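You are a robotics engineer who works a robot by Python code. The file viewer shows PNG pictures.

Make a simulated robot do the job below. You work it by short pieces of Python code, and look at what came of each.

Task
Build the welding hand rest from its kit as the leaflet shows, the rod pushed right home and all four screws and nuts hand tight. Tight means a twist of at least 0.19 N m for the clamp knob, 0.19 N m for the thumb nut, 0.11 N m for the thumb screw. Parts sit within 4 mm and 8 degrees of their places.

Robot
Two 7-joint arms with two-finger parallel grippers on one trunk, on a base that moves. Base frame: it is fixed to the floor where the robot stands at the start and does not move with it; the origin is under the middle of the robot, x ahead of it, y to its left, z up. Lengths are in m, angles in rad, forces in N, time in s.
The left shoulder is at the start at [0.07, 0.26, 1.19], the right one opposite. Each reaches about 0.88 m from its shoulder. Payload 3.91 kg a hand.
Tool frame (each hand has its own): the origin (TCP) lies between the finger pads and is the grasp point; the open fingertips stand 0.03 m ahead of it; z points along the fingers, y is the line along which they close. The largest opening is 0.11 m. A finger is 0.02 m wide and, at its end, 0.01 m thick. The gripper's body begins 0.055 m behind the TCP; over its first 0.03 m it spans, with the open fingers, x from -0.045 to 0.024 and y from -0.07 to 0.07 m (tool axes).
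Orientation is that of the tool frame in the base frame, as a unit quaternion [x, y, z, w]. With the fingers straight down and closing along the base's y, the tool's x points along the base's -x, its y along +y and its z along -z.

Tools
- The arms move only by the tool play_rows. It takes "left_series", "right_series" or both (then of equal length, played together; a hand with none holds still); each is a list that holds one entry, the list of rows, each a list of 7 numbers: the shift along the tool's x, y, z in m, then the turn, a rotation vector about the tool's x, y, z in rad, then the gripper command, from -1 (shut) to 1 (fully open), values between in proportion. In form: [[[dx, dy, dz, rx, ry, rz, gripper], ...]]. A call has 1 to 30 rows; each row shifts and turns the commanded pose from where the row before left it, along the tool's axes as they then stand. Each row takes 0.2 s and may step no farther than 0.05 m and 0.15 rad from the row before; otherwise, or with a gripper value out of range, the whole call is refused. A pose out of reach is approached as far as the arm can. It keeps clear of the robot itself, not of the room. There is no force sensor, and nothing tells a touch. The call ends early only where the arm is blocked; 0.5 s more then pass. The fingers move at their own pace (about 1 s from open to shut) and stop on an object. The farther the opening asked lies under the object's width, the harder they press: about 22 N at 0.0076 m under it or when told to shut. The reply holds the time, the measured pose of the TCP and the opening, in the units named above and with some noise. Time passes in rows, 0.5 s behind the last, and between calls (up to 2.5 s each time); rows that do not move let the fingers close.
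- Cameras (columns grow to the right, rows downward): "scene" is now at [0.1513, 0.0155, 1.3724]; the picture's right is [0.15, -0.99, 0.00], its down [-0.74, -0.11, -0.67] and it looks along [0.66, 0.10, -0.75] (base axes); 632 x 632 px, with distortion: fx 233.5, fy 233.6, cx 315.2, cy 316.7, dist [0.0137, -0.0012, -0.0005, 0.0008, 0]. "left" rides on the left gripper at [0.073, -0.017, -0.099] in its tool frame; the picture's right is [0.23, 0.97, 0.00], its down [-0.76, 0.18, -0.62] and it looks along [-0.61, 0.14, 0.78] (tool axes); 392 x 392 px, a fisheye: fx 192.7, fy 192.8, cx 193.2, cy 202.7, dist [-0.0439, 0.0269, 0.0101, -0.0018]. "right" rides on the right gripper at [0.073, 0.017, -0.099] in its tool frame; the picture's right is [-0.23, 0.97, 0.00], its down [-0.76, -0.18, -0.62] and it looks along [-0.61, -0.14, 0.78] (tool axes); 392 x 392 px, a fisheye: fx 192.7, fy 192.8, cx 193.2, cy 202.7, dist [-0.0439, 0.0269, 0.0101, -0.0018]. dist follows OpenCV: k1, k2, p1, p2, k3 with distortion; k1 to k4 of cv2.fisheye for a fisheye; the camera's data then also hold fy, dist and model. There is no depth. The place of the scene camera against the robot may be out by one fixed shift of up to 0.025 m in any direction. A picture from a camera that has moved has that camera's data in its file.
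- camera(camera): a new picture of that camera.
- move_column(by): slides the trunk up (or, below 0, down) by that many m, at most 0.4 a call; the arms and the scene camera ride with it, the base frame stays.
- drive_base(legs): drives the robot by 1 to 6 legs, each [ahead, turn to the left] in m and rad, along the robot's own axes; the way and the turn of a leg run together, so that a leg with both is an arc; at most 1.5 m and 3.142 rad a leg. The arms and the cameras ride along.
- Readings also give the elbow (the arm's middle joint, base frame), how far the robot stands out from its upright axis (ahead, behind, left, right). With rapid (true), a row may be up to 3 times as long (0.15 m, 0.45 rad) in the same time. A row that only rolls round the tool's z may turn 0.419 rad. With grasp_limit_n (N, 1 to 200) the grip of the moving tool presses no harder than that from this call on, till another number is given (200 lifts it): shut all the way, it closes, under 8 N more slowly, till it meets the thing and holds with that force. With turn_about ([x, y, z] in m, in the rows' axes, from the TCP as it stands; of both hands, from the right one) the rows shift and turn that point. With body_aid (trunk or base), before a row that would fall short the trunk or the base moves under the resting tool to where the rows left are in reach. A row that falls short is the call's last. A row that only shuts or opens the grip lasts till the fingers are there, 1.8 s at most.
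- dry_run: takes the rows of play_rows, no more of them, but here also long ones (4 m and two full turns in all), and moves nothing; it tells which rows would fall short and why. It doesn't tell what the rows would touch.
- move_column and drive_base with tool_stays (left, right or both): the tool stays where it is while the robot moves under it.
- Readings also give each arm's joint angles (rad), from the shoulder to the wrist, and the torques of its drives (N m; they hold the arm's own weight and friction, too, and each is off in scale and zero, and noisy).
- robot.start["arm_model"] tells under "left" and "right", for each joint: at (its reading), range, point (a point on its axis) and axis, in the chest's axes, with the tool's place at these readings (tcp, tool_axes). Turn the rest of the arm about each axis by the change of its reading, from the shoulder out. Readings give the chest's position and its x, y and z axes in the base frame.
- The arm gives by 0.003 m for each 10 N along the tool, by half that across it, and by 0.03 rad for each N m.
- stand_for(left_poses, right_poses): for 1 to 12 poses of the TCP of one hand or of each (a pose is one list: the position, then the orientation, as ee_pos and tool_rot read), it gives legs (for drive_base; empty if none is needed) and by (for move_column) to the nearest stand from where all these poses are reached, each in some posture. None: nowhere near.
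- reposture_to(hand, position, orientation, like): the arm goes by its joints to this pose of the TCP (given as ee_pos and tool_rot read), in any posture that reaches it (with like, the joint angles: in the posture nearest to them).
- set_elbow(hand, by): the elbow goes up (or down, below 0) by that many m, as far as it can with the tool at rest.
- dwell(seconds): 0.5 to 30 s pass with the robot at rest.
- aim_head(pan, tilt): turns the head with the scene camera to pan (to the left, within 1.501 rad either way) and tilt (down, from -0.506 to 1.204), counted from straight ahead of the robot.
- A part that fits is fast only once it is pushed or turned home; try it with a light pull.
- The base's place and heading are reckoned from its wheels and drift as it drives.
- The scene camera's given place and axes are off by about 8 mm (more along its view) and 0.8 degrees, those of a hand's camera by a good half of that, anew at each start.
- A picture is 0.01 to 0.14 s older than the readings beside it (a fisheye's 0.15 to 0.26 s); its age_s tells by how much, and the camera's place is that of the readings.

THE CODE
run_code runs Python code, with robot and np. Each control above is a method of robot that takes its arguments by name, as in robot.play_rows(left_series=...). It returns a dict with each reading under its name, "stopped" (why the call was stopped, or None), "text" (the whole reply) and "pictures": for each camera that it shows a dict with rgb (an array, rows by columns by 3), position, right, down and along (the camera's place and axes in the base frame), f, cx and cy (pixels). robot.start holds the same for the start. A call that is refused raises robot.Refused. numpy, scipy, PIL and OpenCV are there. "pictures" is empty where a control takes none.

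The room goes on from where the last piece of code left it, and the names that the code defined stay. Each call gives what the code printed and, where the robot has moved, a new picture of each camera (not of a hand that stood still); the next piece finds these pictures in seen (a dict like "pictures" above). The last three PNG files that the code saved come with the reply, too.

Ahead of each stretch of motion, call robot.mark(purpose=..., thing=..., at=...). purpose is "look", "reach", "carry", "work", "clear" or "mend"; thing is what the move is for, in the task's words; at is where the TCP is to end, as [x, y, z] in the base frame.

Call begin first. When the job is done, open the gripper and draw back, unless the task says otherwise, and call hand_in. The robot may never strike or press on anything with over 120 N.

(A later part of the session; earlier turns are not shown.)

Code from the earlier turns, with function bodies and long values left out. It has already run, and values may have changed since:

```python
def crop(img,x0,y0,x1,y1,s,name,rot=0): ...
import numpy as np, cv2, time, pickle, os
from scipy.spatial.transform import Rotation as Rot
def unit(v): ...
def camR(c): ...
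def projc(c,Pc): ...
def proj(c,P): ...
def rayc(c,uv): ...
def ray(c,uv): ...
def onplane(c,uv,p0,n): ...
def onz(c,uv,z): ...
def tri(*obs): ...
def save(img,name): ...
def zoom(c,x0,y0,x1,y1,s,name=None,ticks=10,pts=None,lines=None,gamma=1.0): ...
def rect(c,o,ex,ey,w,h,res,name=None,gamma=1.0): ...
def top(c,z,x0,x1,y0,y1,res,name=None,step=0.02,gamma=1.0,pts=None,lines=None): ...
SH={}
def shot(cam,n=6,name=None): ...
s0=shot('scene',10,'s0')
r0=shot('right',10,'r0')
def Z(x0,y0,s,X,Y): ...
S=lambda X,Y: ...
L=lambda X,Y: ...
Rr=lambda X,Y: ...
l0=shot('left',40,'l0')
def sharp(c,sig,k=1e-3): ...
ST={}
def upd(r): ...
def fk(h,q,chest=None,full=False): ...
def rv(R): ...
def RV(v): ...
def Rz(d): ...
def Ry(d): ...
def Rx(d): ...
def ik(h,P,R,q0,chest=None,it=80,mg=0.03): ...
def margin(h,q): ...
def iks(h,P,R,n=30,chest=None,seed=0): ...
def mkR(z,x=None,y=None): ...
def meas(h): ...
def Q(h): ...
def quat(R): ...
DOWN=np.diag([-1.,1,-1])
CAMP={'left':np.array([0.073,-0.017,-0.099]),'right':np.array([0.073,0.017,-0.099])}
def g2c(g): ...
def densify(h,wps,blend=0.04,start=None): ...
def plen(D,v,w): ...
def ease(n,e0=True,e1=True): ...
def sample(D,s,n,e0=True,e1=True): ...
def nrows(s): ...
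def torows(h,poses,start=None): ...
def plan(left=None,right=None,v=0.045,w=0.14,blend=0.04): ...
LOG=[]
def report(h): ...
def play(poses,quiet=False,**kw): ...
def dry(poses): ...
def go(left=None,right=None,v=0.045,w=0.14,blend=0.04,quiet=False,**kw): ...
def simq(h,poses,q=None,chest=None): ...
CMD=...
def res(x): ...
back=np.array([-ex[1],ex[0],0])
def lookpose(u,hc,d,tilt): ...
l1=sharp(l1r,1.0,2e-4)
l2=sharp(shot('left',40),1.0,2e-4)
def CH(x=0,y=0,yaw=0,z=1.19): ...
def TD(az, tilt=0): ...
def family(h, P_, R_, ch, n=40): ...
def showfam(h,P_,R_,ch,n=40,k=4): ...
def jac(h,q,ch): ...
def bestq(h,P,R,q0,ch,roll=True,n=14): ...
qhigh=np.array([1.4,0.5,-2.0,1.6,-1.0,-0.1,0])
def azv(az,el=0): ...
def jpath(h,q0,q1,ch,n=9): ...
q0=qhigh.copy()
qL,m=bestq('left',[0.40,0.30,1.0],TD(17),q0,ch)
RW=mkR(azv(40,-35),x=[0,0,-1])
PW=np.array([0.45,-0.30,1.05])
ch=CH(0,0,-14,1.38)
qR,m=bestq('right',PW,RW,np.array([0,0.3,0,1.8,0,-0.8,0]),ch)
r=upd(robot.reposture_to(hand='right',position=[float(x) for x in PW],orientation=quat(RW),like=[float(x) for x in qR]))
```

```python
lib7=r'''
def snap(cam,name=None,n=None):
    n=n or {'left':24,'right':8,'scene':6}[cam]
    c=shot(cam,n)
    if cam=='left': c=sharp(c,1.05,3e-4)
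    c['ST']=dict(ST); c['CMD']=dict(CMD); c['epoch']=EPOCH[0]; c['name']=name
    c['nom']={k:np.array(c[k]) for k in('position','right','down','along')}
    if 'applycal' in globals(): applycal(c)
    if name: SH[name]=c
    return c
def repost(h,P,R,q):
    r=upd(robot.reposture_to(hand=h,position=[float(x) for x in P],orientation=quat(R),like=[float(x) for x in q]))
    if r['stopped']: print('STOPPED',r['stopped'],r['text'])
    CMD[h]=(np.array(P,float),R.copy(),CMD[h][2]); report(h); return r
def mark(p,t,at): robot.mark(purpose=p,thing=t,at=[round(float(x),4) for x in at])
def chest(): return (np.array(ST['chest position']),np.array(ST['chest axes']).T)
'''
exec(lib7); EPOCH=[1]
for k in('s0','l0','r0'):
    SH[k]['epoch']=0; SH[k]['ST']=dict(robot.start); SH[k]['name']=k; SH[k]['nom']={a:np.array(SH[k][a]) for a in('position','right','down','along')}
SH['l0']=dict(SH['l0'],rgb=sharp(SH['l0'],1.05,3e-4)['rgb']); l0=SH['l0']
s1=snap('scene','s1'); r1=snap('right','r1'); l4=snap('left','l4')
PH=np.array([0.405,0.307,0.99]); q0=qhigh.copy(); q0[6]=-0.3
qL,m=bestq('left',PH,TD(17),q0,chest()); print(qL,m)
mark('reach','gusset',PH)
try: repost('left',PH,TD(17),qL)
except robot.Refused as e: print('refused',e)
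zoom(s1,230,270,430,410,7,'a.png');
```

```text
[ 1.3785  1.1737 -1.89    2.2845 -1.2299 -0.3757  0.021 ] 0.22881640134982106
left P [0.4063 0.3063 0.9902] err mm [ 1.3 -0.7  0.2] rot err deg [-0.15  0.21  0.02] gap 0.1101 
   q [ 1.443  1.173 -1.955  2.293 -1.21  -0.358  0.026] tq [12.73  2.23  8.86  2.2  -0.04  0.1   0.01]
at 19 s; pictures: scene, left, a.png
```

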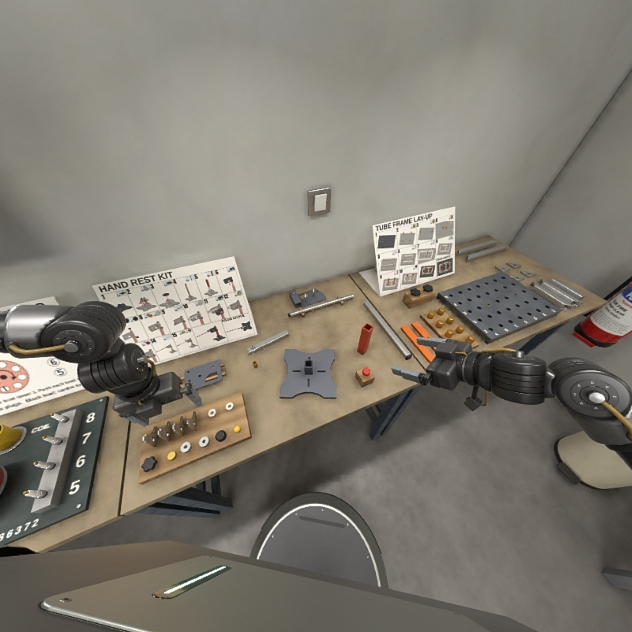

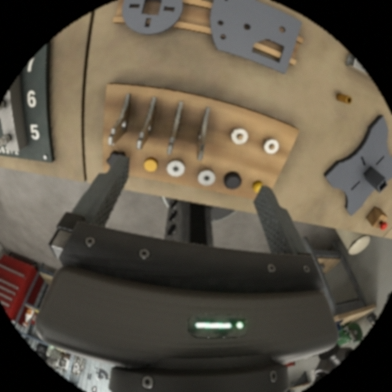

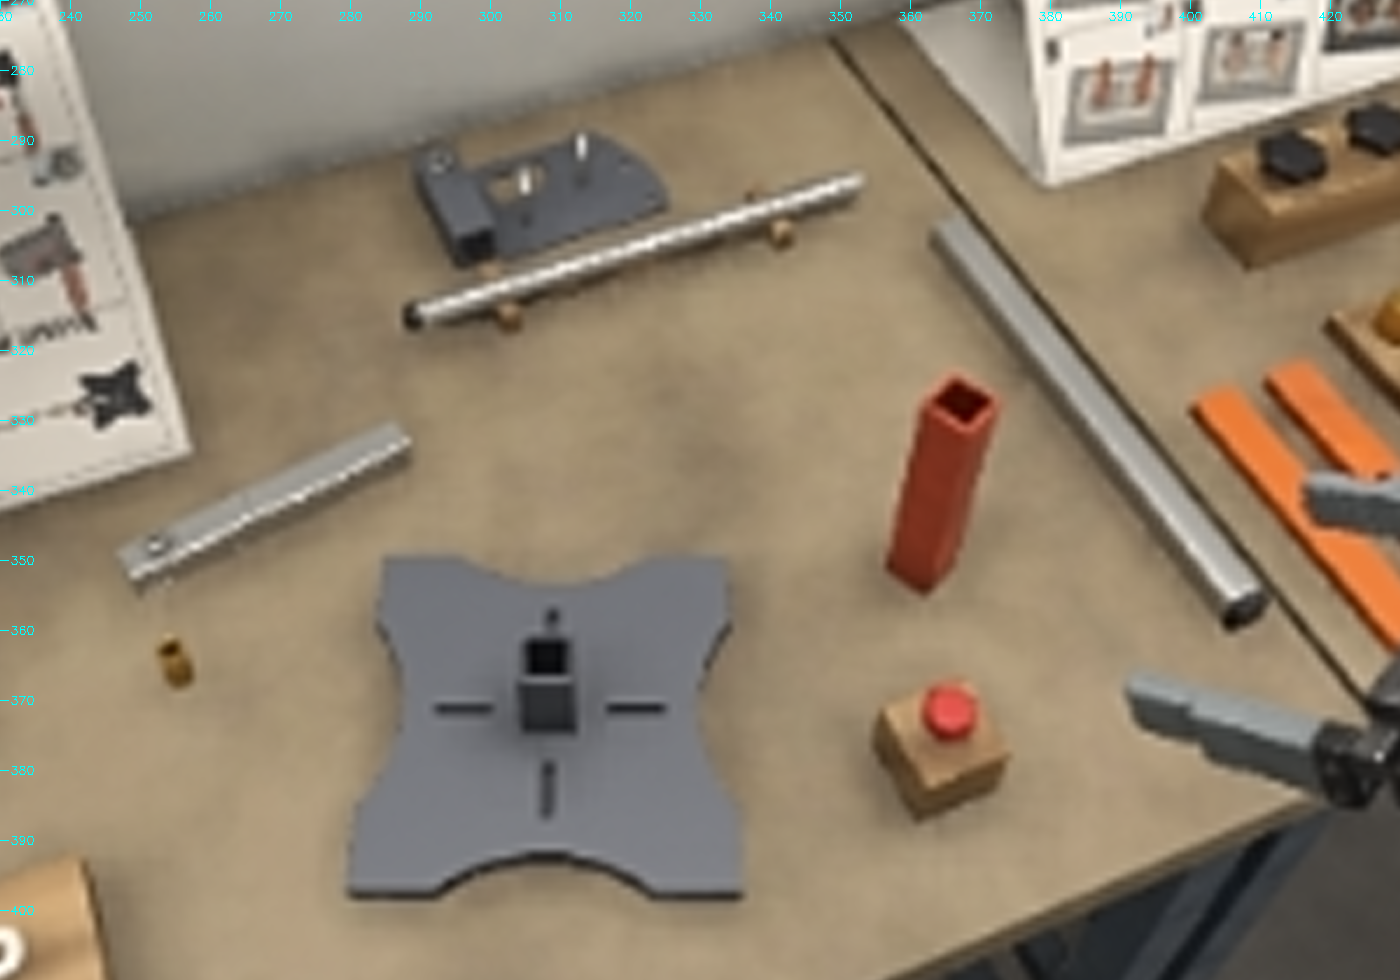

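```python
l5=snap('left','l5',40); s2=snap('scene','s2'); r2=snap('right','r2')
zoom(l5,95,75,305,205,7,'a.png'); zoom(l5,100,0,320,90,7,'b.png'); zoom(r2,170,20,392,140,7,'c.png');
print(l5['position'],r2['position'],r1['position'])
```

```text
[0.4702 0.3451 1.0889] [ 0.3454 -0.3659  1.0459] [ 0.3453 -0.3659  1.0459]
at 19 s; pictures: a.png, b.png, c.png
```

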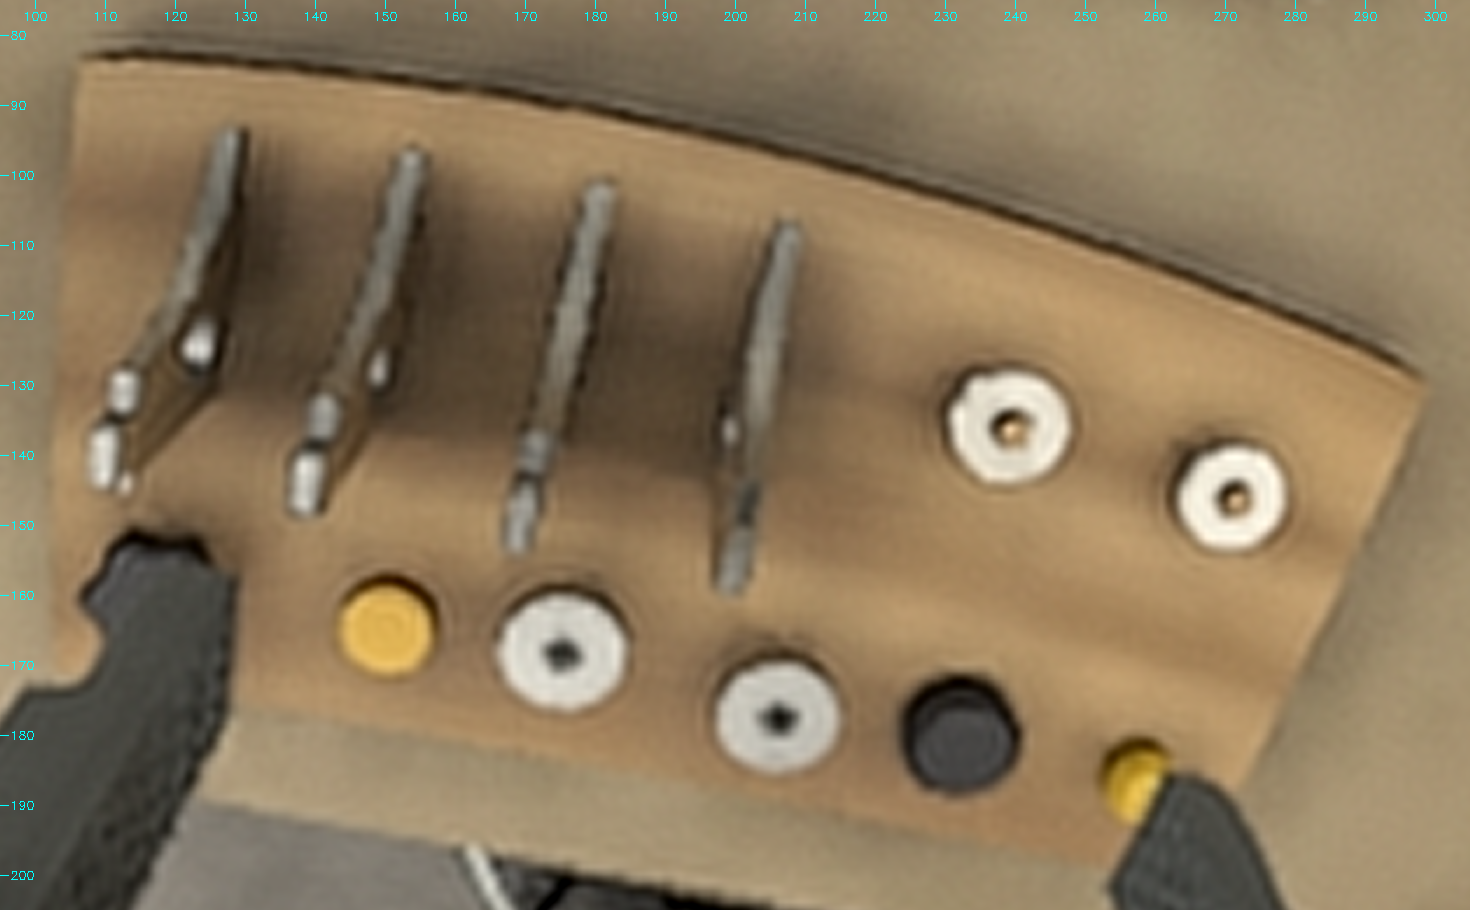

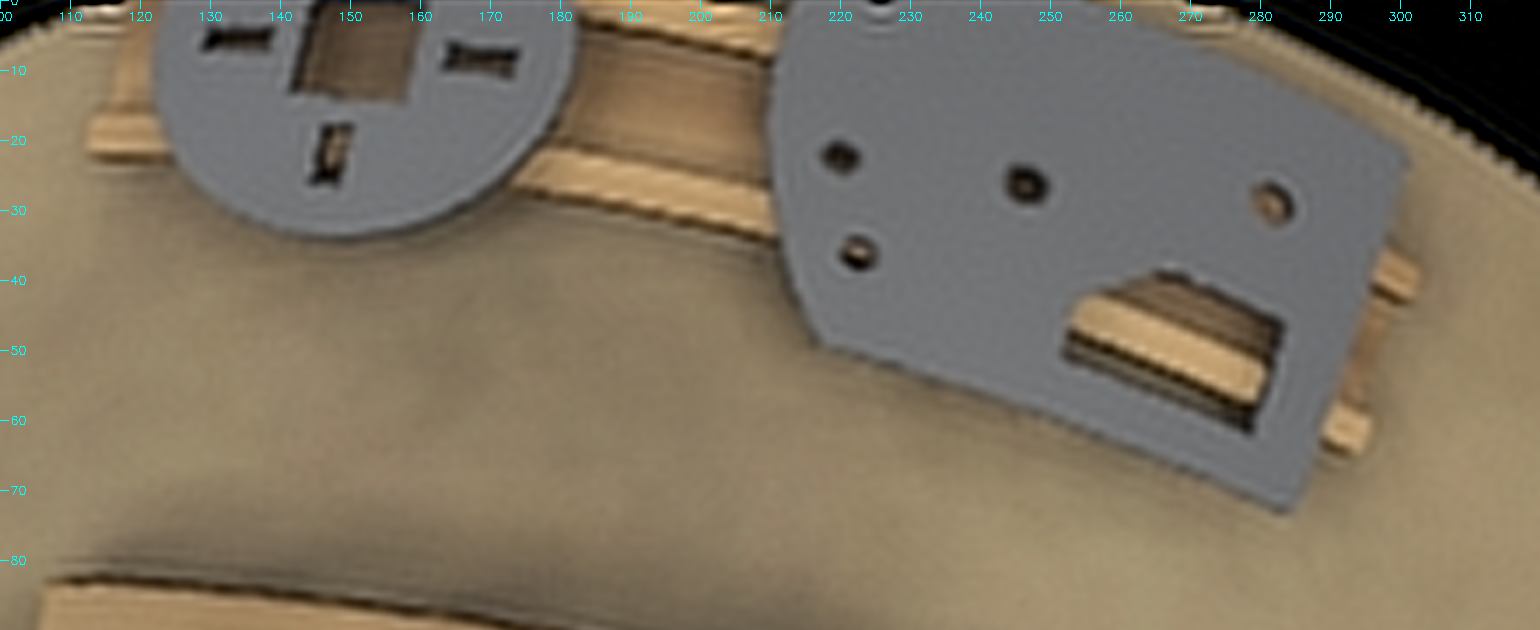

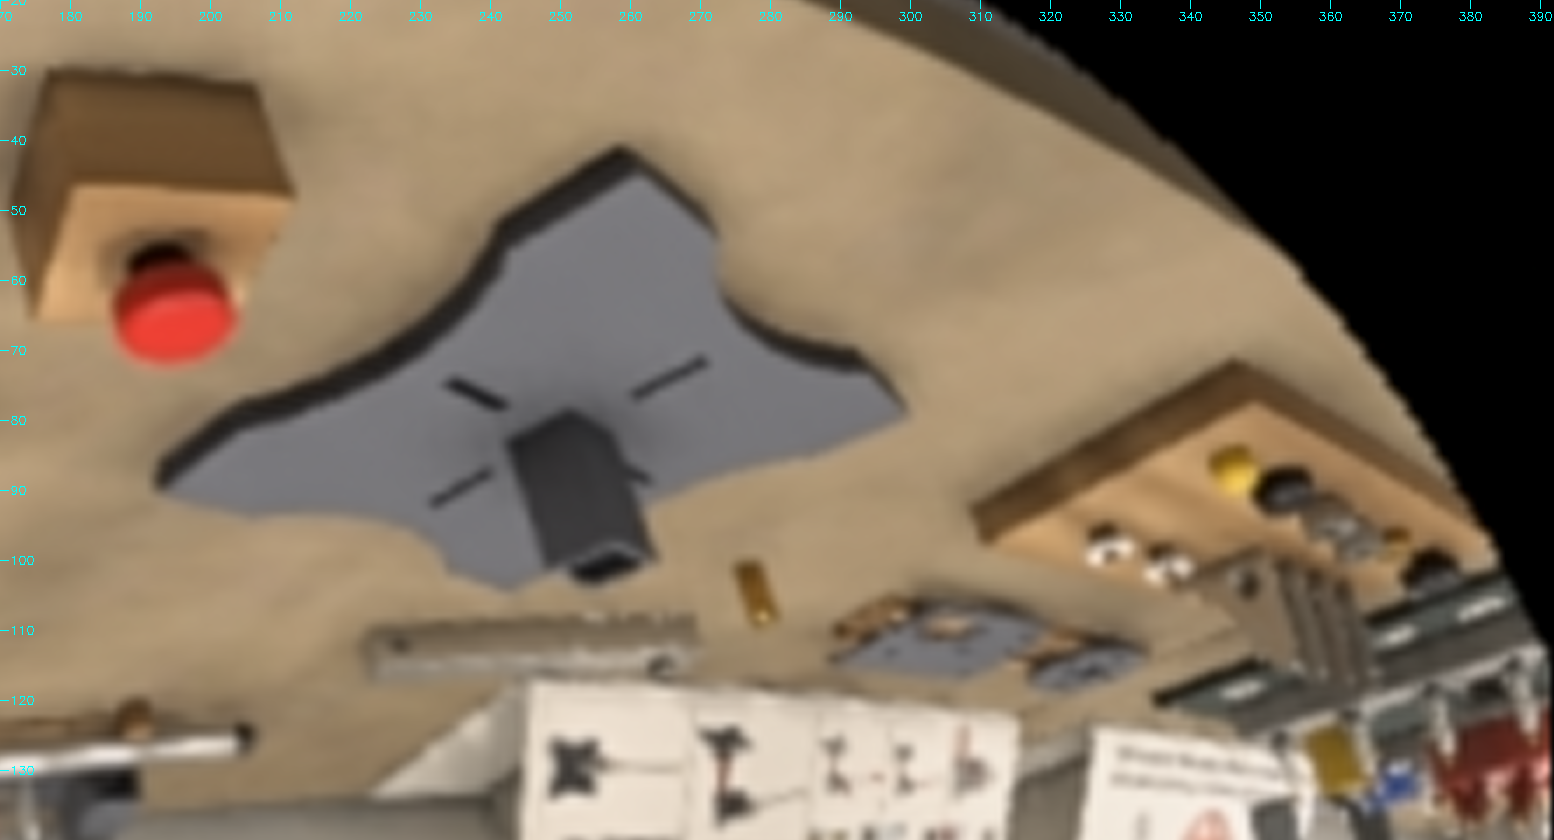

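```python
lib8=r'''
from scipy.ndimage import map_coordinates
G={};G0={};SIG={}
def par(n,v,s):
    v=np.atleast_1d(np.array(v,float)); G[n]=v.copy(); G0[n]=v.copy(); SIG[n]=np.ones(len(v))*np.array(s,float)
def nomR(c): return camR(c['nom'])
def epoch_T(e):
    n='E%d'%e
    if n not in G: return np.eye(3),np.zeros(3)
    x=G[n]; return RV([x[3],x[4],x[2]]),np.array([x[0],x[1],x[5]])
def campose(c):
    R=c.get('_nR')
    if R is None: R=c['_nR']=nomR(c)
    k=G['cal_'+c['cam']]; j=G.get('j_'+str(c['name']),np.zeros(6))
    Re,te=epoch_T(c['epoch'])
    C=c['nom']['position']+R@k[:3]; Rc=R@RV(k[3:])
    Rj=RV(j[3:]); piv=c['nom']['position']
    return Re@(piv+Rj@(C-piv)+j[:3])+te,Re@Rj@Rc
def applycal(c):
    C,R=campose(c); c['position']=C; c['right'],c['down'],c['along']=R.T.copy(); return c
def toolpose(c):
    """pose of the tool that carries camera c, in the working frame"""
    R=c.get('_nR')
    if R is None: R=c['_nR']=nomR(c)
    mp,mR=MOUNT[c['cam']]; Rt=R@mR.T; piv=c['nom']['position']; P=piv-Rt@mp
    j=G.get('j_'+str(c['name']),np.zeros(6)); Rj=RV(j[3:]); Re,te=epoch_T(c['epoch'])
    return Re@(piv+Rj@(P-piv)+j[:3])+te,Re@Rj@Rt
def seg(a,b,n=None,trim=0.12,step=0.003):
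    a=np.array(a,float); b=np.array(b,float); L=np.linalg.norm(b-a)
    n=n or 5; t=np.linspace(trim,1-trim,n) if n>1 else np.array([0.5])
    return a+t[:,None]*(b-a),np.tile((b-a)/L,(n,1))
def circ(c,r,n=16,ax=(0,0,1),a0=0,a1=360,e1=None):
    ax=unit(ax); e1=unit(np.cross([0,1,0.013] if abs(ax[1])<0.9 else [0,0,1],ax)) if e1 is None else unit(e1); e2=np.cross(ax,e1)
    t=np.radians(a0+(a1-a0)*(np.arange(n)+0.5)/n)[:,None]
    return np.array(c)+r*(np.cos(t)*e1+np.sin(t)*e2),-np.sin(t)*e1+np.cos(t)*e2
def rev(pt): return pt[0],-pt[1]
def cat(L): return np.vstack([a for a,b in L]),np.vstack([b for a,b in L])
def poly(V,n=5,trim=0.15,closed=True):
    V=[np.array(v,float) for v in V]; m=len(V) if closed else len(V)-1
    return cat([seg(V[i],V[(i+1)%len(V)],n[i] if hasattr(n,'__len__') else n,trim) for i in range(m) if not(hasattr(n,'__len__') and n[i]==0)])
def xf(pt,P,R): return pt[0]@R.T+P,pt[1]@R.T
def cylsil(a,b,r,C,n=5,trim=0.1,sides=(1,-1)):
    a=np.array(a,float); b=np.array(b,float); ax=unit(b-a); d=C-a; d=d-ax*(d@ax); D=np.linalg.norm(d); d/=D; e=np.cross(ax,d)
    co=r/D; si=np.sqrt(max(1-co*co,0)); L=[]
    for s in sides:
        o=r*(co*d+s*si*e); L.append(seg(a+o,b+o,n,trim) if s>0 else seg(b+o,a+o,n,trim))
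    return cat(L)
def sampimg(img,uv):
    sh=uv.shape[:-1]; u=uv.reshape(-1,2)
    return np.stack([map_coordinates(img[...,k],[u[:,1],u[:,0]],order=3,prefilter=False,mode='nearest') for k in range(3)],-1).reshape(*sh,3)
def spl(c):
    if '_spl' not in c:
        from scipy.ndimage import spline_filter
        c['_spl']=np.stack([spline_filter(c['rgb'][...,k].astype(float),3) for k in range(3)],-1)
    return c['_spl']
def bproj(b):
    c=SH[b['img']]; C,R=campose(c); c['_C']=C
    P,T=b['fn'](c)
    return projc(c,(P-C)@R),P,T,C,R
def blk(img,fn,deps,face=None,ex=None,w=1.0,g0=8.,pol=None,uv=None,tag=''):
    c=SH[img]
    if 'j_'+img not in G: par('j_'+img,np.zeros(6),JIT)
    d=list(deps)+['cal_'+c['cam'],'j_'+img]+(['E%d'%c['epoch']] if 'E%d'%c['epoch'] in G else [])
    return dict(img=img,fn=fn,deps=list(dict.fromkeys(d)),face=face,ex=ex,w=w,g0=g0,pol=pol,uv=uv,tag=tag)
def pblk(img,fn,deps,uv,w=1.0,tag=''):
    return blk(img,lambda c:(np.atleast_2d(fn(c)),None),deps,w=w,uv=np.atleast_2d(np.array(uv,float)),tag=tag)
JIT=[2e-4]*3+[6e-4]*3
def search(b,W):
    if b['uv'] is not None: return
    c=SH[b['img']]; uv,P,T,C,R=bproj(b); t=projc(c,(P+T*1e-4-C)@R)-uv; t/=np.linalg.norm(t,axis=1)[:,None]+1e-12
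    n=np.stack([-t[:,1],t[:,0]],1)   # points out of a face that runs counter-clockwise as seen
    d=np.arange(-W-0.5,W+0.51,0.125); S=spl(c)
    pr=sum(sampimg(S,uv[:,None]+d[None,:,None]*n[:,None]+o*t[:,None]) for o in(-0.7,0,0.7))/3
    gr=(pr[:,4:]-pr[:,:-4])/0.5; dd=d[2:-2]
    g=np.linalg.norm(gr,axis=2)/np.sqrt(3) if b['pol'] is None else np.maximum(-(gr@unit(b['pol']))/np.sqrt(3),0)
    pk=np.zeros_like(g,bool); pk[:,1:-1]=(g[:,1:-1]>g[:,:-2])&(g[:,1:-1]>=g[:,2:])
    sc=np.where(pk,np.sqrt(g)*np.exp(-dd**2/(2*(0.7*W)**2)),0); i=np.clip(sc.argmax(1),1,len(dd)-2); k=np.arange(len(uv))
    a,m,z=g[k,i-1],g[k,i],g[k,i+1]; off=dd[i]+0.125*np.clip(0.5*(a-z)/np.minimum(a-2*m+z,-1e-9),-1,1)
    ok=(sc.max(1)>0)&(m>b['g0']*0.4); e=uv+off[:,None]*n; H=c['rgb'].shape[0]
    ok&=(e.min(1)>2)&(e.max(1)<H-3)
    if c['model']=='fisheye': ok&=np.hypot(e[:,0]-c['cx'],e[:,1]-c['cy'])<213
    if b['ex'] is not None: ok&=~np.array(b['ex'](uv,P,c),bool)
    if b['face'] and ok.sum()>2:
        col=sampimg(S,e-1.6*n); med=np.median(col[ok],0); ok&=np.linalg.norm(col-med,axis=1)<b['face']
    b['e']=e; b['n']=n; b['wt']=ok*np.minimum(1,m/b['g0'])*b['w']
def bres(b):
    uv=bproj(b)[0]
    if b['uv'] is not None: return ((uv-b['uv'])*b['w']).ravel()
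    return ((uv-b['e'])*b['n']).sum(1)*b['wt']
COV={}
def solve(B,free,Ws=(3,2,1.5,1.2),sig=0.3,it=2,verbose=True,jit=True):
    free=list(free)
    if jit: free+=sorted({d for b in B for d in b['deps'] if d.startswith('j_')}-set(free))
    idx={}; N=0
    for n in free:
        idx[n]=[(i,N+k) for k,i in enumerate(np.nonzero(SIG[n]>0)[0])]; N+=len(idx[n])
    for W in Ws:
        if W:
            for b in B: search(b,W)
        for _ in range(it):
            A=np.zeros((N,N)); g=np.zeros(N)
            for b in B:
                r=bres(b); cols=[]; J=[]
                for n in b['deps']:
                    for i,k in idx.get(n,[]):
                        G[n][i]+=1e-6; J.append((bres(b)-r)/1e-6); G[n][i]-=1e-6; cols.append(k)
                if not cols: continue
                J=np.array(J).T; s=max(sig*1.3,(W or 0)*0.3) if b['uv'] is None else 1.5
                w=1/(1+(r/s)**2)/sig**2
                A[np.ix_(cols,cols)]+=J.T@(J*w[:,None]); g[cols]+=J.T@(w*r)
            for n in free:
                for i,k in idx[n]: A[k,k]+=1/SIG[n][i]**2; g[k]+=(G[n][i]-G0[n][i])/SIG[n][i]**2
            dx=-np.linalg.solve(A,g)
            for n in free:
                for i,k in idx[n]: G[n][i]+=dx[k]
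    sd=np.sqrt(np.diag(np.linalg.inv(A)))
    for n in free:
        COV[n]=np.zeros(len(G[n]))
        for i,k in idx[n]: COV[n][i]=sd[k]
    for c in {b['img'] for b in B}: applycal(SH[c])
    if verbose:
        for n in free:
            if not n.startswith('j_'): print('%-10s'%n,np.round(G[n]*1000,2),'+-',np.round(COV[n]*1000,2))
        out={}
        for b in B:
            r=bres(b); m=(b['wt']>0) if b['uv'] is None else np.ones(len(r),bool)
            out.setdefault(b['img'],[]).append('%s %d/%d %.2f'%(b['tag'],m.sum(),len(r),np.sqrt(np.mean(r[m]**2)) if m.any() else 0))
        if verbose>1 or len(B)<14:
            for k,v in out.items(): print(' ',k,' | '.join(v))
def view(B,img,s=None,name=None,pad=12,box=None,gamma=0.85,size=700,edges=True):
    bs=[b for b in B if b['img']==img]; c=SH[img]; U=[bproj(b)[0] for b in bs]; A=np.vstack(U)
    x0,y0=np.maximum(A.min(0)-pad,0); x1,y1=np.minimum(A.max(0)+pad,c['rgb'].shape[0])
    if box: x0,y0,x1,y1=box
    s=s or min(size/(x1-x0),size/(y1-y0),16); o=zoom(c,x0,y0,x1,y1,s,gamma=gamma)
    for b,u in zip(bs,U):
        f=lambda p:tuple(int(v) for v in np.round((p-[x0,y0])*s*16))
        for k,p in enumerate(u):
            if b['uv'] is not None: cv2.circle(o,f(b['uv'][k]),40,(255,0,255),1,cv2.LINE_AA,4)
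            elif edges and 'e' in b and b['wt'][k]>0: cv2.circle(o,f(b['e'][k]),22,(255,0,255),-1,cv2.LINE_AA,4)
            cv2.circle(o,f(p),20,(0,255,0),-1,cv2.LINE_AA,4)
    cv2.putText(o,img,(40,o.shape[0]-10),0,0.7,(255,255,0),2)
    if name: save(o,name)
    return o
def tile(ims,name,cols=2):
    h=max(i.shape[0] for i in ims); w=max(i.shape[1] for i in ims); rows=(len(ims)+cols-1)//cols
    o=np.zeros((rows*h,cols*w,3),np.uint8)
    for k,i in enumerate(ims): o[k//cols*h:k//cols*h+i.shape[0],k%cols*w:k%cols*w+i.shape[1]]=np.clip(i,0,255)
    save(o,name)
'''
exec(lib8)
for k in('left','right'): par('cal_'+k,np.zeros(6),[0.004]*3+[0.006]*3)
par('cal_scene',np.zeros(6),[0.015]*3+[0.012]*3); par('E0',np.zeros(6),[0.003,0.003,0.008,3e-4,3e-4,3e-4])
MOUNT={}
for h,names in(('left',['l0','l4','l5']),('right',['r0','r1','r2'])):
    ps=[];Rs=[]
    for n in names:
        c=SH[n]; P_=np.array(c['ST'][h+'_ee_pos']); R_=Rot.from_quat(c['ST'][h+'_tool_rot']).as_matrix()
        ps.append(R_.T@(c['nom']['position']-P_)); Rs.append(R_.T@nomR(c))
    print(np.array(ps)); print(np.degrees(Rot.from_matrix(Rs).as_euler('xyz')))
    MOUNT[h]=(np.mean(ps,0),Rot.from_matrix(Rs).mean().as_matrix())
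print(robot.start['left_tool_rot'],ST['left_tool_rot'],ST['left_ee_pos'])
tile([top(r0,0.824,0.44,0.68,-0.15,0.09,0.00035),top(s1,0.824,0.44,0.68,-0.15,0.09,0.00035),top(r2,0.824,0.44,0.68,-0.15,0.09,0.00035),top(l5,0.824,0.44,0.68,-0.15,0.09,0.00035)],'a.png')
tile([top(l0,0.828,0.48,0.64,0.24,0.51,0.00035),top(l5,0.828,0.48,0.64,0.24,0.51,0.00035),top(r0,0.828,0.48,0.64,0.24,0.51,0.00035),top(s0,0.828,0.48,0.64,0.24,0.51,0.00035)],'b.png')
```

```text
[[ 0.0748 -0.0156 -0.0989]
 [ 0.0724 -0.0174 -0.0996]
 [ 0.072  -0.0183 -0.099 ]]
[[-38.6738  -0.0778  76.8617]
 [-38.4376   0.0725  76.888 ]
 [-38.4678   0.0659  76.838 ]]
[[ 0.0708  0.0178 -0.0987]
 [ 0.0741  0.0177 -0.0986]
 [ 0.0744  0.0176 -0.0985]]
[[-38.4889   0.1283 103.0813]
 [-38.52    -0.0528 103.1093]
 [-38.6204  -0.0088 103.1058]]
[0.0, 1.0, 0.0, -0.001] [0.989, 0.148, -0.002, 0.001] [0.4063, 0.3063, 0.9902]
at 19 s; pictures: a.png, b.png
```

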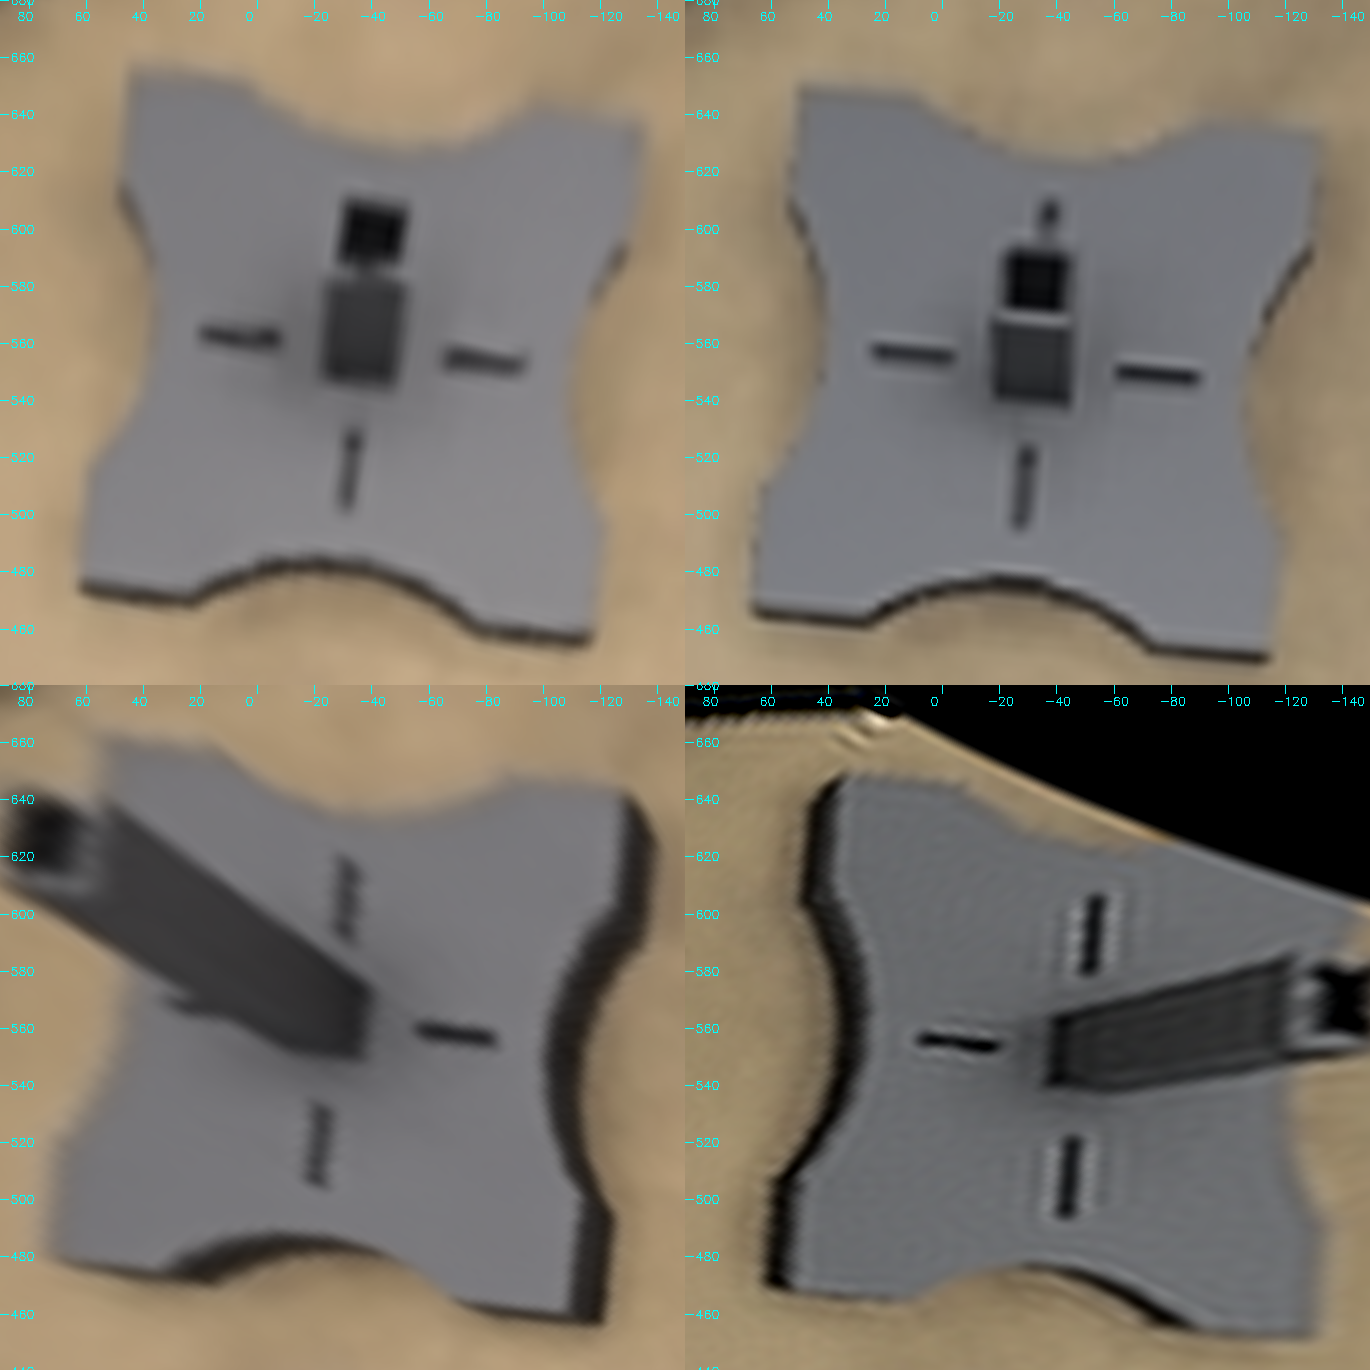

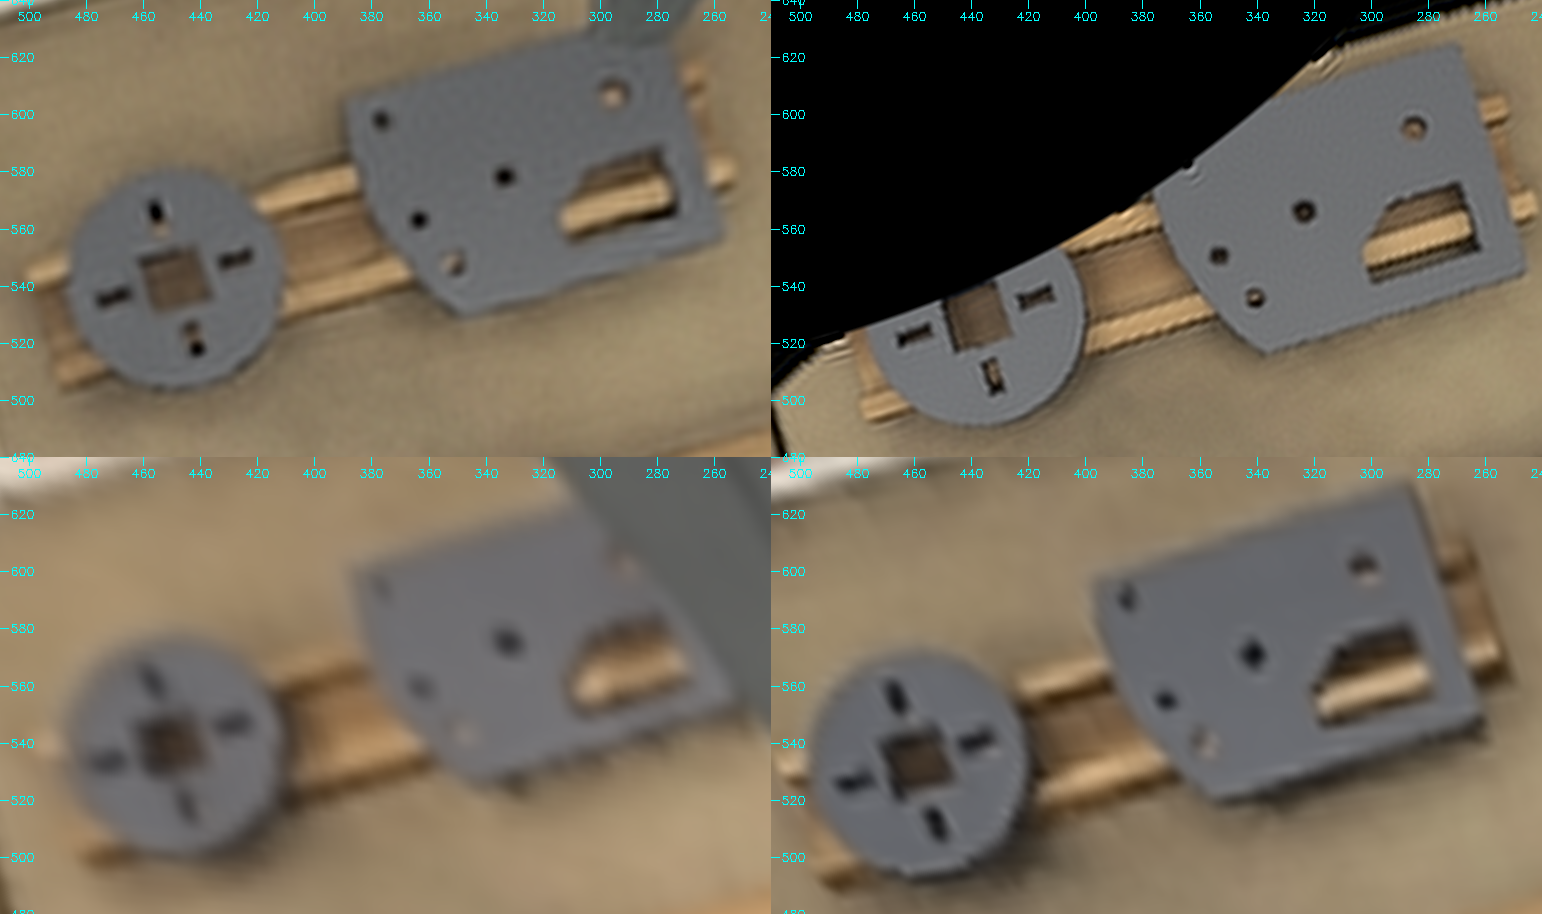

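```python
for h,sg in(('left',-1),('right',1)):
    MOUNT[h]=(np.array([0.07304,sg*0.01704,-0.099]),Rot.from_euler('xyz',[-38.52,0,90+sg*13.13],degrees=True).as_matrix())
def nomtool(c,h):
    R=camR(c['nom'] if 'nom' in c else c)@MOUNT[h][1].T; return (c['nom'] if 'nom' in c else c)['position']-R@MOUNT[h][0],R
for c,h,cm in((l0,'left',(np.array([0.49,0.4237,1.1252]),DOWN)),(l1,'left',LOG[0][1]['left']),(l2,'left',LOG[1][1]['left']),(l5,'left',CMD['left']),(r0,'right',(np.array([0.3148,-0.0249,1.1665]),DOWN)),(r1,'right',CMD['right']),(r2,'right',CMD['right'])):
    P_,R_=nomtool(c,h); print(h,np.round((P_-cm[0])*1000,2),np.round(np.degrees(rv(R_@cm[1].T)),3))
tile([zoom(l5,315,105,392,235,6),zoom(sharp(shot('left',1),1,1) if False else l0,0,80,70,170,8)],'a.png')
zoom(s1,130,350,260,490,8,'b.png')
zoom(r0,160,150,250,230,12,'c.png');
```

```text
left [-1.37  1.28  0.46] [-0.041 -0.053  0.008]
left [-0.27  3.56  0.2 ] [-0.     0.249 -0.102]
left [-2.45  0.97  3.13] [0.06  0.241 0.128]
left [0.14 0.08 0.17] [-0.178  0.132  0.054]
right [ 2.22  1.1  -0.14] [ 0.132  0.001 -0.066]
right [ 0.69 -0.26 -0.73] [ 0.302  0.014 -0.191]
right [ 0.69 -0.11 -0.79] [ 0.198 -0.021 -0.109]
at 19 s; pictures: a.png, b.png, c.png
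```

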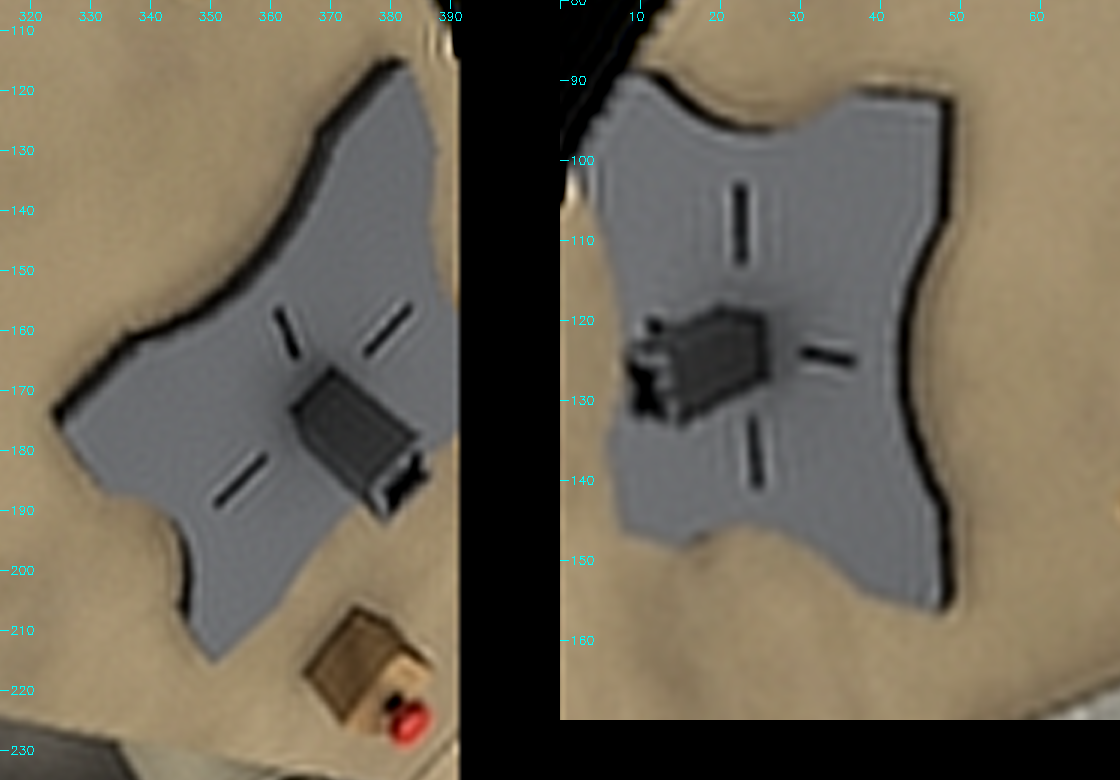

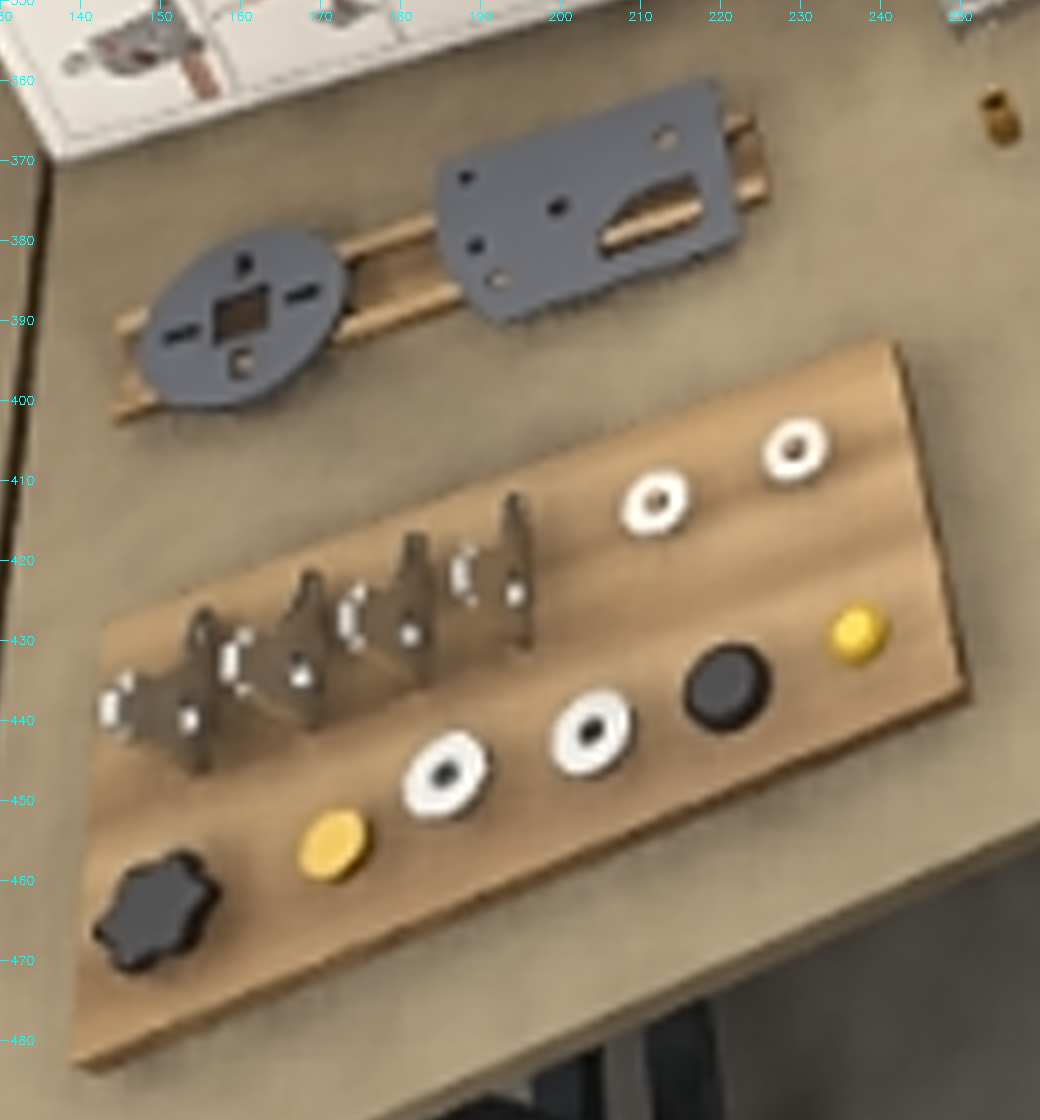

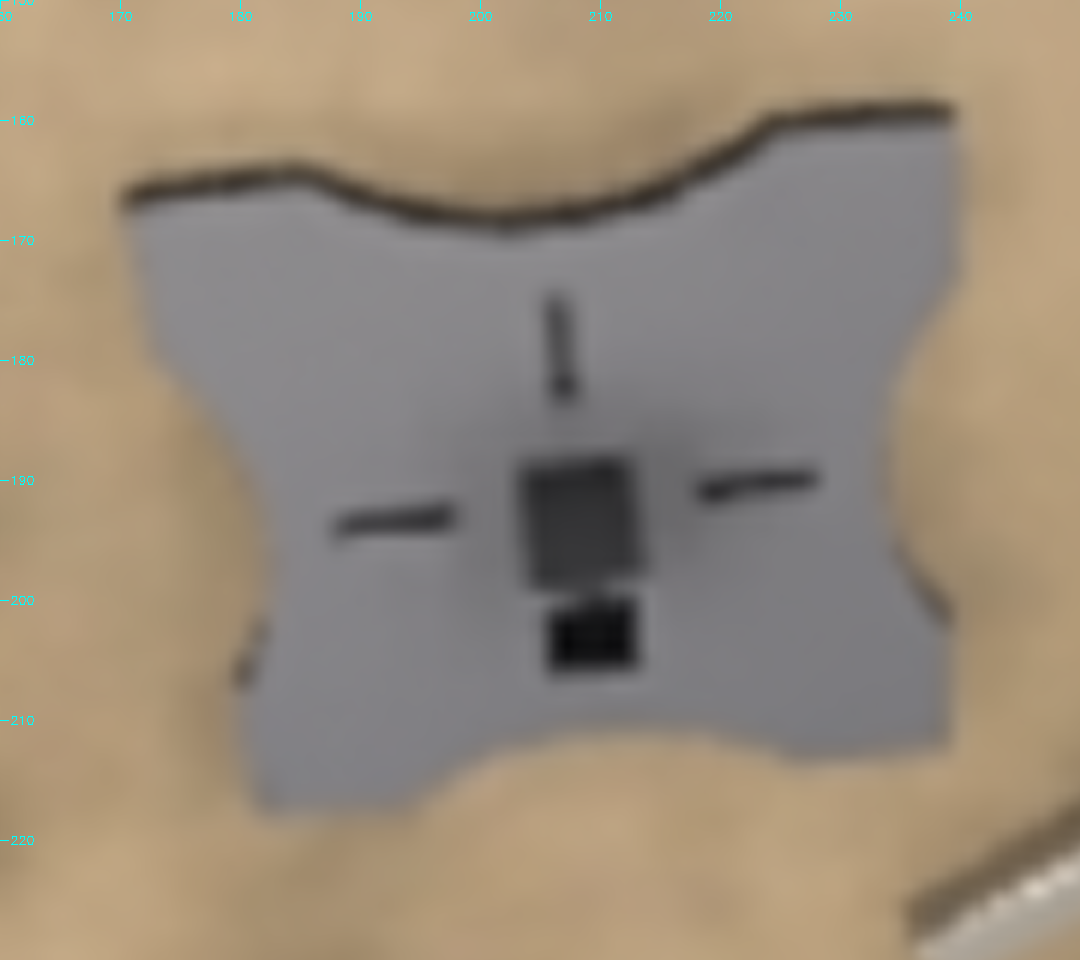

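```python
JIT=[6e-4]*3+[1.5e-3]*3
OBS={ # point landmarks
'nutA':{'s0':S(455,665),'l0':L(533,173),'r0':Rr(889,145),'l5':Z(95,75,7,563,652),'s1':Z(130,350,8,445,774)},
'nutB':{'s0':S(599,659),'l0':L(387,188),'r0':Rr(817,163),'l5':Z(95,75,7,778,718),'s1':Z(130,350,8,592,731)},
'washA':{'s0':S(702,463),'l0':L(341,411),'r0':Rr(801,303),'l5':Z(95,75,7,1009,427),'s1':Z(130,350,8,656,502),'r2':Z(170,20,7,1167,569)},
'washB':{'s0':S(844,444),'l0':L(210,446),'r0':Rr(723,339),'l5':Z(95,75,7,1232,497),'s1':Z(130,350,8,795,450),'r2':Z(170,20,7,1111,549)},
'ckH':{'s0':S(668,189),'l0':L(503,785),'r0':Rr(863,484),'l5':Z(100,0,7,1026,186),'s1':Z(130,350,8,558,207)},
'slN':{'r0':Z(160,150,12,560,347),'s1':Z(230,270,7,547,790),'r2':Z(170,20,7,671,379),'l5':Z(315,105,6,241,481),'l0':Z(0,80,8,741-560,223)},
'slL':{'r0':Z(160,150,12,758,486),'s1':Z(230,270,7,464,709),'l5':Z(315,105,6,288,333),'l0':Z(0,80,8,828-560,357)},
'slR':{'r0':Z(160,150,12,395,522),'s1':Z(230,270,7,636,708),'r2':Z(170,20,7,477,394)},
'slF':{'r2':Z(170,20,7,461,487),'l5':Z(315,105,6,388,330),'l0':Z(0,80,8,756-560,452)},
'pinT':{'r0':(139.3,201.5),'s1':Z(230,270,7,951,712),'r2':Z(170,20,7,173,329),'l5':Z(315,105,6,410,721)},
'leafBR':{'s0':(299.5,293.3),'l0':(80.5,185.3),'r0':(270,222.5),'s1':Z(230,270,7,191,452),'r2':Z(170,20,7,527,681)},
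'leafBL':{'s0':(170.3,305.4),'l0':(235,176.5),'r0':(365,178.6),'s1':Z(130,350,8,58,160),'r2':Z(170,20,7,1020,718)},
}
BP=[]
for k,o in OBS.items():
    par('p_'+k,tri(*[(SH[i],uv) for i,uv in o.items()])[0],0.05)
    for i,uv in o.items(): BP.append(pblk(i,(lambda k:lambda c:G['p_'+k])(k),['p_'+k],uv,tag=k,w=0.5 if 'leaf' in k else 1))
CALS=['cal_left','cal_right','cal_scene','E0']
solve(BP,CALS+['p_'+k for k in OBS],Ws=(0,0,0),verbose=2)
for n in G:
    if n.startswith('j_'): print(n,np.round(G[n]*1000,2))
d=cv2.phaseCorrelate(r1['rgb'][20:140,100:300,0].astype(float),r2['rgb'][20:140,100:300,0].astype(float)); print(d)
```

```text
cal_left   [-1.42 -1.74 -7.02  2.08 -3.08  0.44] +- [0.91 1.99 1.62 3.77 2.56 2.84]
cal_right  [ 3.07 -1.88 -1.53 -6.73  1.75 -0.49] +- [2.62 2.52 2.11 3.52 3.44 3.11]
cal_scene  [ 5.01 -2.6  16.27 -1.42 -3.31  8.03] +- [3.81 3.97 3.59 5.07 4.87 3.47]
E0         [-0.92 -2.8   1.66  0.   -0.01  0.01] +- [1.55 1.53 2.06 0.3  0.3  0.29]
p_nutA     [351.42 307.   855.54] +- [1.13 1.04 2.08]
p_nutB     [359.79 261.5  855.61] +- [1.12 1.11 2.03]
p_washA    [436.18 256.9  851.99] +- [0.99 1.08 1.99]
p_washB    [450.76 209.22 851.72] +- [1.03 1.2  1.95]
p_ckH      [569.1  328.39 836.48] +- [1.24 1.11 2.22]
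p_slN      [510.37 -30.24 833.63] +- [1.52 2.01 1.92]
p_slL      [556.93   7.17 833.74] +- [1.56 1.95 2.05]
p_slR      [548.68 -76.33 832.94] +- [1.77 2.23 2.02]
p_slF      [593.5  -39.09 833.13] +- [1.7  2.1  1.96]
p_pinT     [ 511.79 -214.82  876.05] +- [2.01 2.63 1.87]
p_leafBR   [731.34 150.71 827.55] +- [2.42 2.03 2.66]
p_leafBL   [618.73 555.64 824.77] +- [2.41 2.73 3.59]
  s0 nutA 2/2 0.06 | nutB 2/2 0.06 | washA 2/2 0.06 | washB 2/2 0.09 | ckH 2/2 0.03 | leafBR 2/2 0.19 | leafBL 2/2 0.08
  l0 nutA 2/2 0.06 | nutB 2/2 0.06 | washA 2/2 0.04 | washB 2/2 0.06 | ckH 2/2 0.04 | slN 2/2 0.11 | slL 2/2 0.10 | slF 2/2 0.04 | leafBR 2/2 0.26 | leafBL 2/2 0.22
  r0 nutA 2/2 0.07 | nutB 2/2 0.07 | washA 2/2 0.12 | washB 2/2 0.11 | ckH 2/2 0.03 | slN 2/2 0.09 | slL 2/2 0.07 | slR 2/2 0.14 | pinT 2/2 0.20 | leafBR 2/2 0.20 | leafBL 2/2 0.18
  l5 nutA 2/2 0.03 | nutB 2/2 0.02 | washA 2/2 0.02 | washB 2/2 0.01 | ckH 2/2 0.05 | slN 2/2 0.10 | slL 2/2 0.06 | slF 2/2 0.07 | pinT 2/2 0.15
  s1 nutA 2/2 0.08 | nutB 2/2 0.04 | washA 2/2 0.04 | washB 2/2 0.07 | ckH 2/2 0.04 | slN 2/2 0.15 | slL 2/2 0.05 | slR 2/2 0.20 | pinT 2/2 0.21 | leafBR 2/2 0.14 | leafBL 2/2 0.23
  r2 washA 2/2 0.21 | washB 2/2 0.12 | slN 2/2 0.14 | slR 2/2 0.21 | slF 2/2 0.06 | pinT 2/2 0.25 | leafBR 2/2 0.30 | leafBL 2/2 0.09
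j_s0 [-0.1   0.02  0.05  0.26  0.18 -0.11]
j_l0 [ 0.06 -0.01  0.11 -0.32 -0.12  0.28]
j_r0 [ 0.   -0.12 -0.14 -1.09  0.21  0.23]
j_l5 [ 0.16  0.1  -0.01 -0.09 -0.26 -0.42]
j_s1 [ 0.11 -0.05 -0.06 -0.17 -0.1   0.05]
j_r2 [-0.23  0.07  0.05  0.96 -0.03  0.79]
((1.0093010498386974, 0.3367742870528403), 0.9424258092618572)
at 19 s; pictures: none, as the robot has not moved
```

```python
lib9=r'''
def tproj(c,p):
    P,R=toolpose(c); return proj(applycal(c),np.atleast_2d(p)@R.T+P)
def fingerlines(c,gap):
    L=[]
    for s in(1,-1):
        y=s*gap/2; V=np.array([[0.01,y,-0.05],[0.01,y,0.03],[-0.01,y,0.03],[-0.01,y,-0.05]])
        L.append(tproj(c,np.vstack([np.linspace(V[i],V[i+1],10) for i in range(3)])))
        L.append(tproj(c,np.linspace([0.01,y,0.03],[0.01,y+s*0.01,0.03],4)))
    return L
def wline(c,V,closed=False,n=8):
    V=np.array(V,float)
    if closed: V=np.vstack([V,V[:1]])
    return proj(c,np.vstack([np.linspace(V[i],V[i+1],n) for i in range(len(V)-1)]))
'''
exec(lib9)
tile([zoom(l4,55,145,145,235,8,gamma=0.6),zoom(l4,240,170,330,260,8,gamma=0.6),zoom(l4,55,145,145,235,8,lines=fingerlines(l4,0.11),gamma=0.6),zoom(l4,240,170,330,260,8,lines=fingerlines(l4,0.11),gamma=0.6)],'a.png')
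tile([zoom(r0,60,170,150,260,8,gamma=0.6),zoom(r0,245,140,335,230,8,gamma=0.6),zoom(r0,60,170,150,260,8,lines=fingerlines(r0,0.11),gamma=0.6),zoom(r0,245,140,335,230,8,lines=fingerlines(r0,0.11),gamma=0.6)],'b.png')
def shift(a,b,box):
    x0,y0,x1,y1=box; A=a['rgb'][y0:y1,x0:x1].mean(2).astype(np.float32); B=b['rgb'][y0:y1,x0:x1].mean(2).astype(np.float32)
    return cv2.findTransformECC(A,B,np.eye(2,3,dtype=np.float32),cv2.MOTION_TRANSLATION,(3,100,1e-6),None,1)[1][:,2]
print(shift(r1,r2,(170,25,310,110)),shift(s1,s2,(270,330,380,410)))
print(proj(dict(r1,**r1['nom']),G['p_slN'])-proj(dict(r2,**r2['nom']),G['p_slN']),proj(dict(s1,**s1['nom']),G['p_slN'])-proj(dict(s2,**s2['nom']),G['p_slN']))
```

```text
[0.8069 0.497 ] [ 0.0325 -0.5336]
[-0.0268 -0.2664] [0.0057 0.467 ]
at 19 s; pictures: a.png, b.png
```

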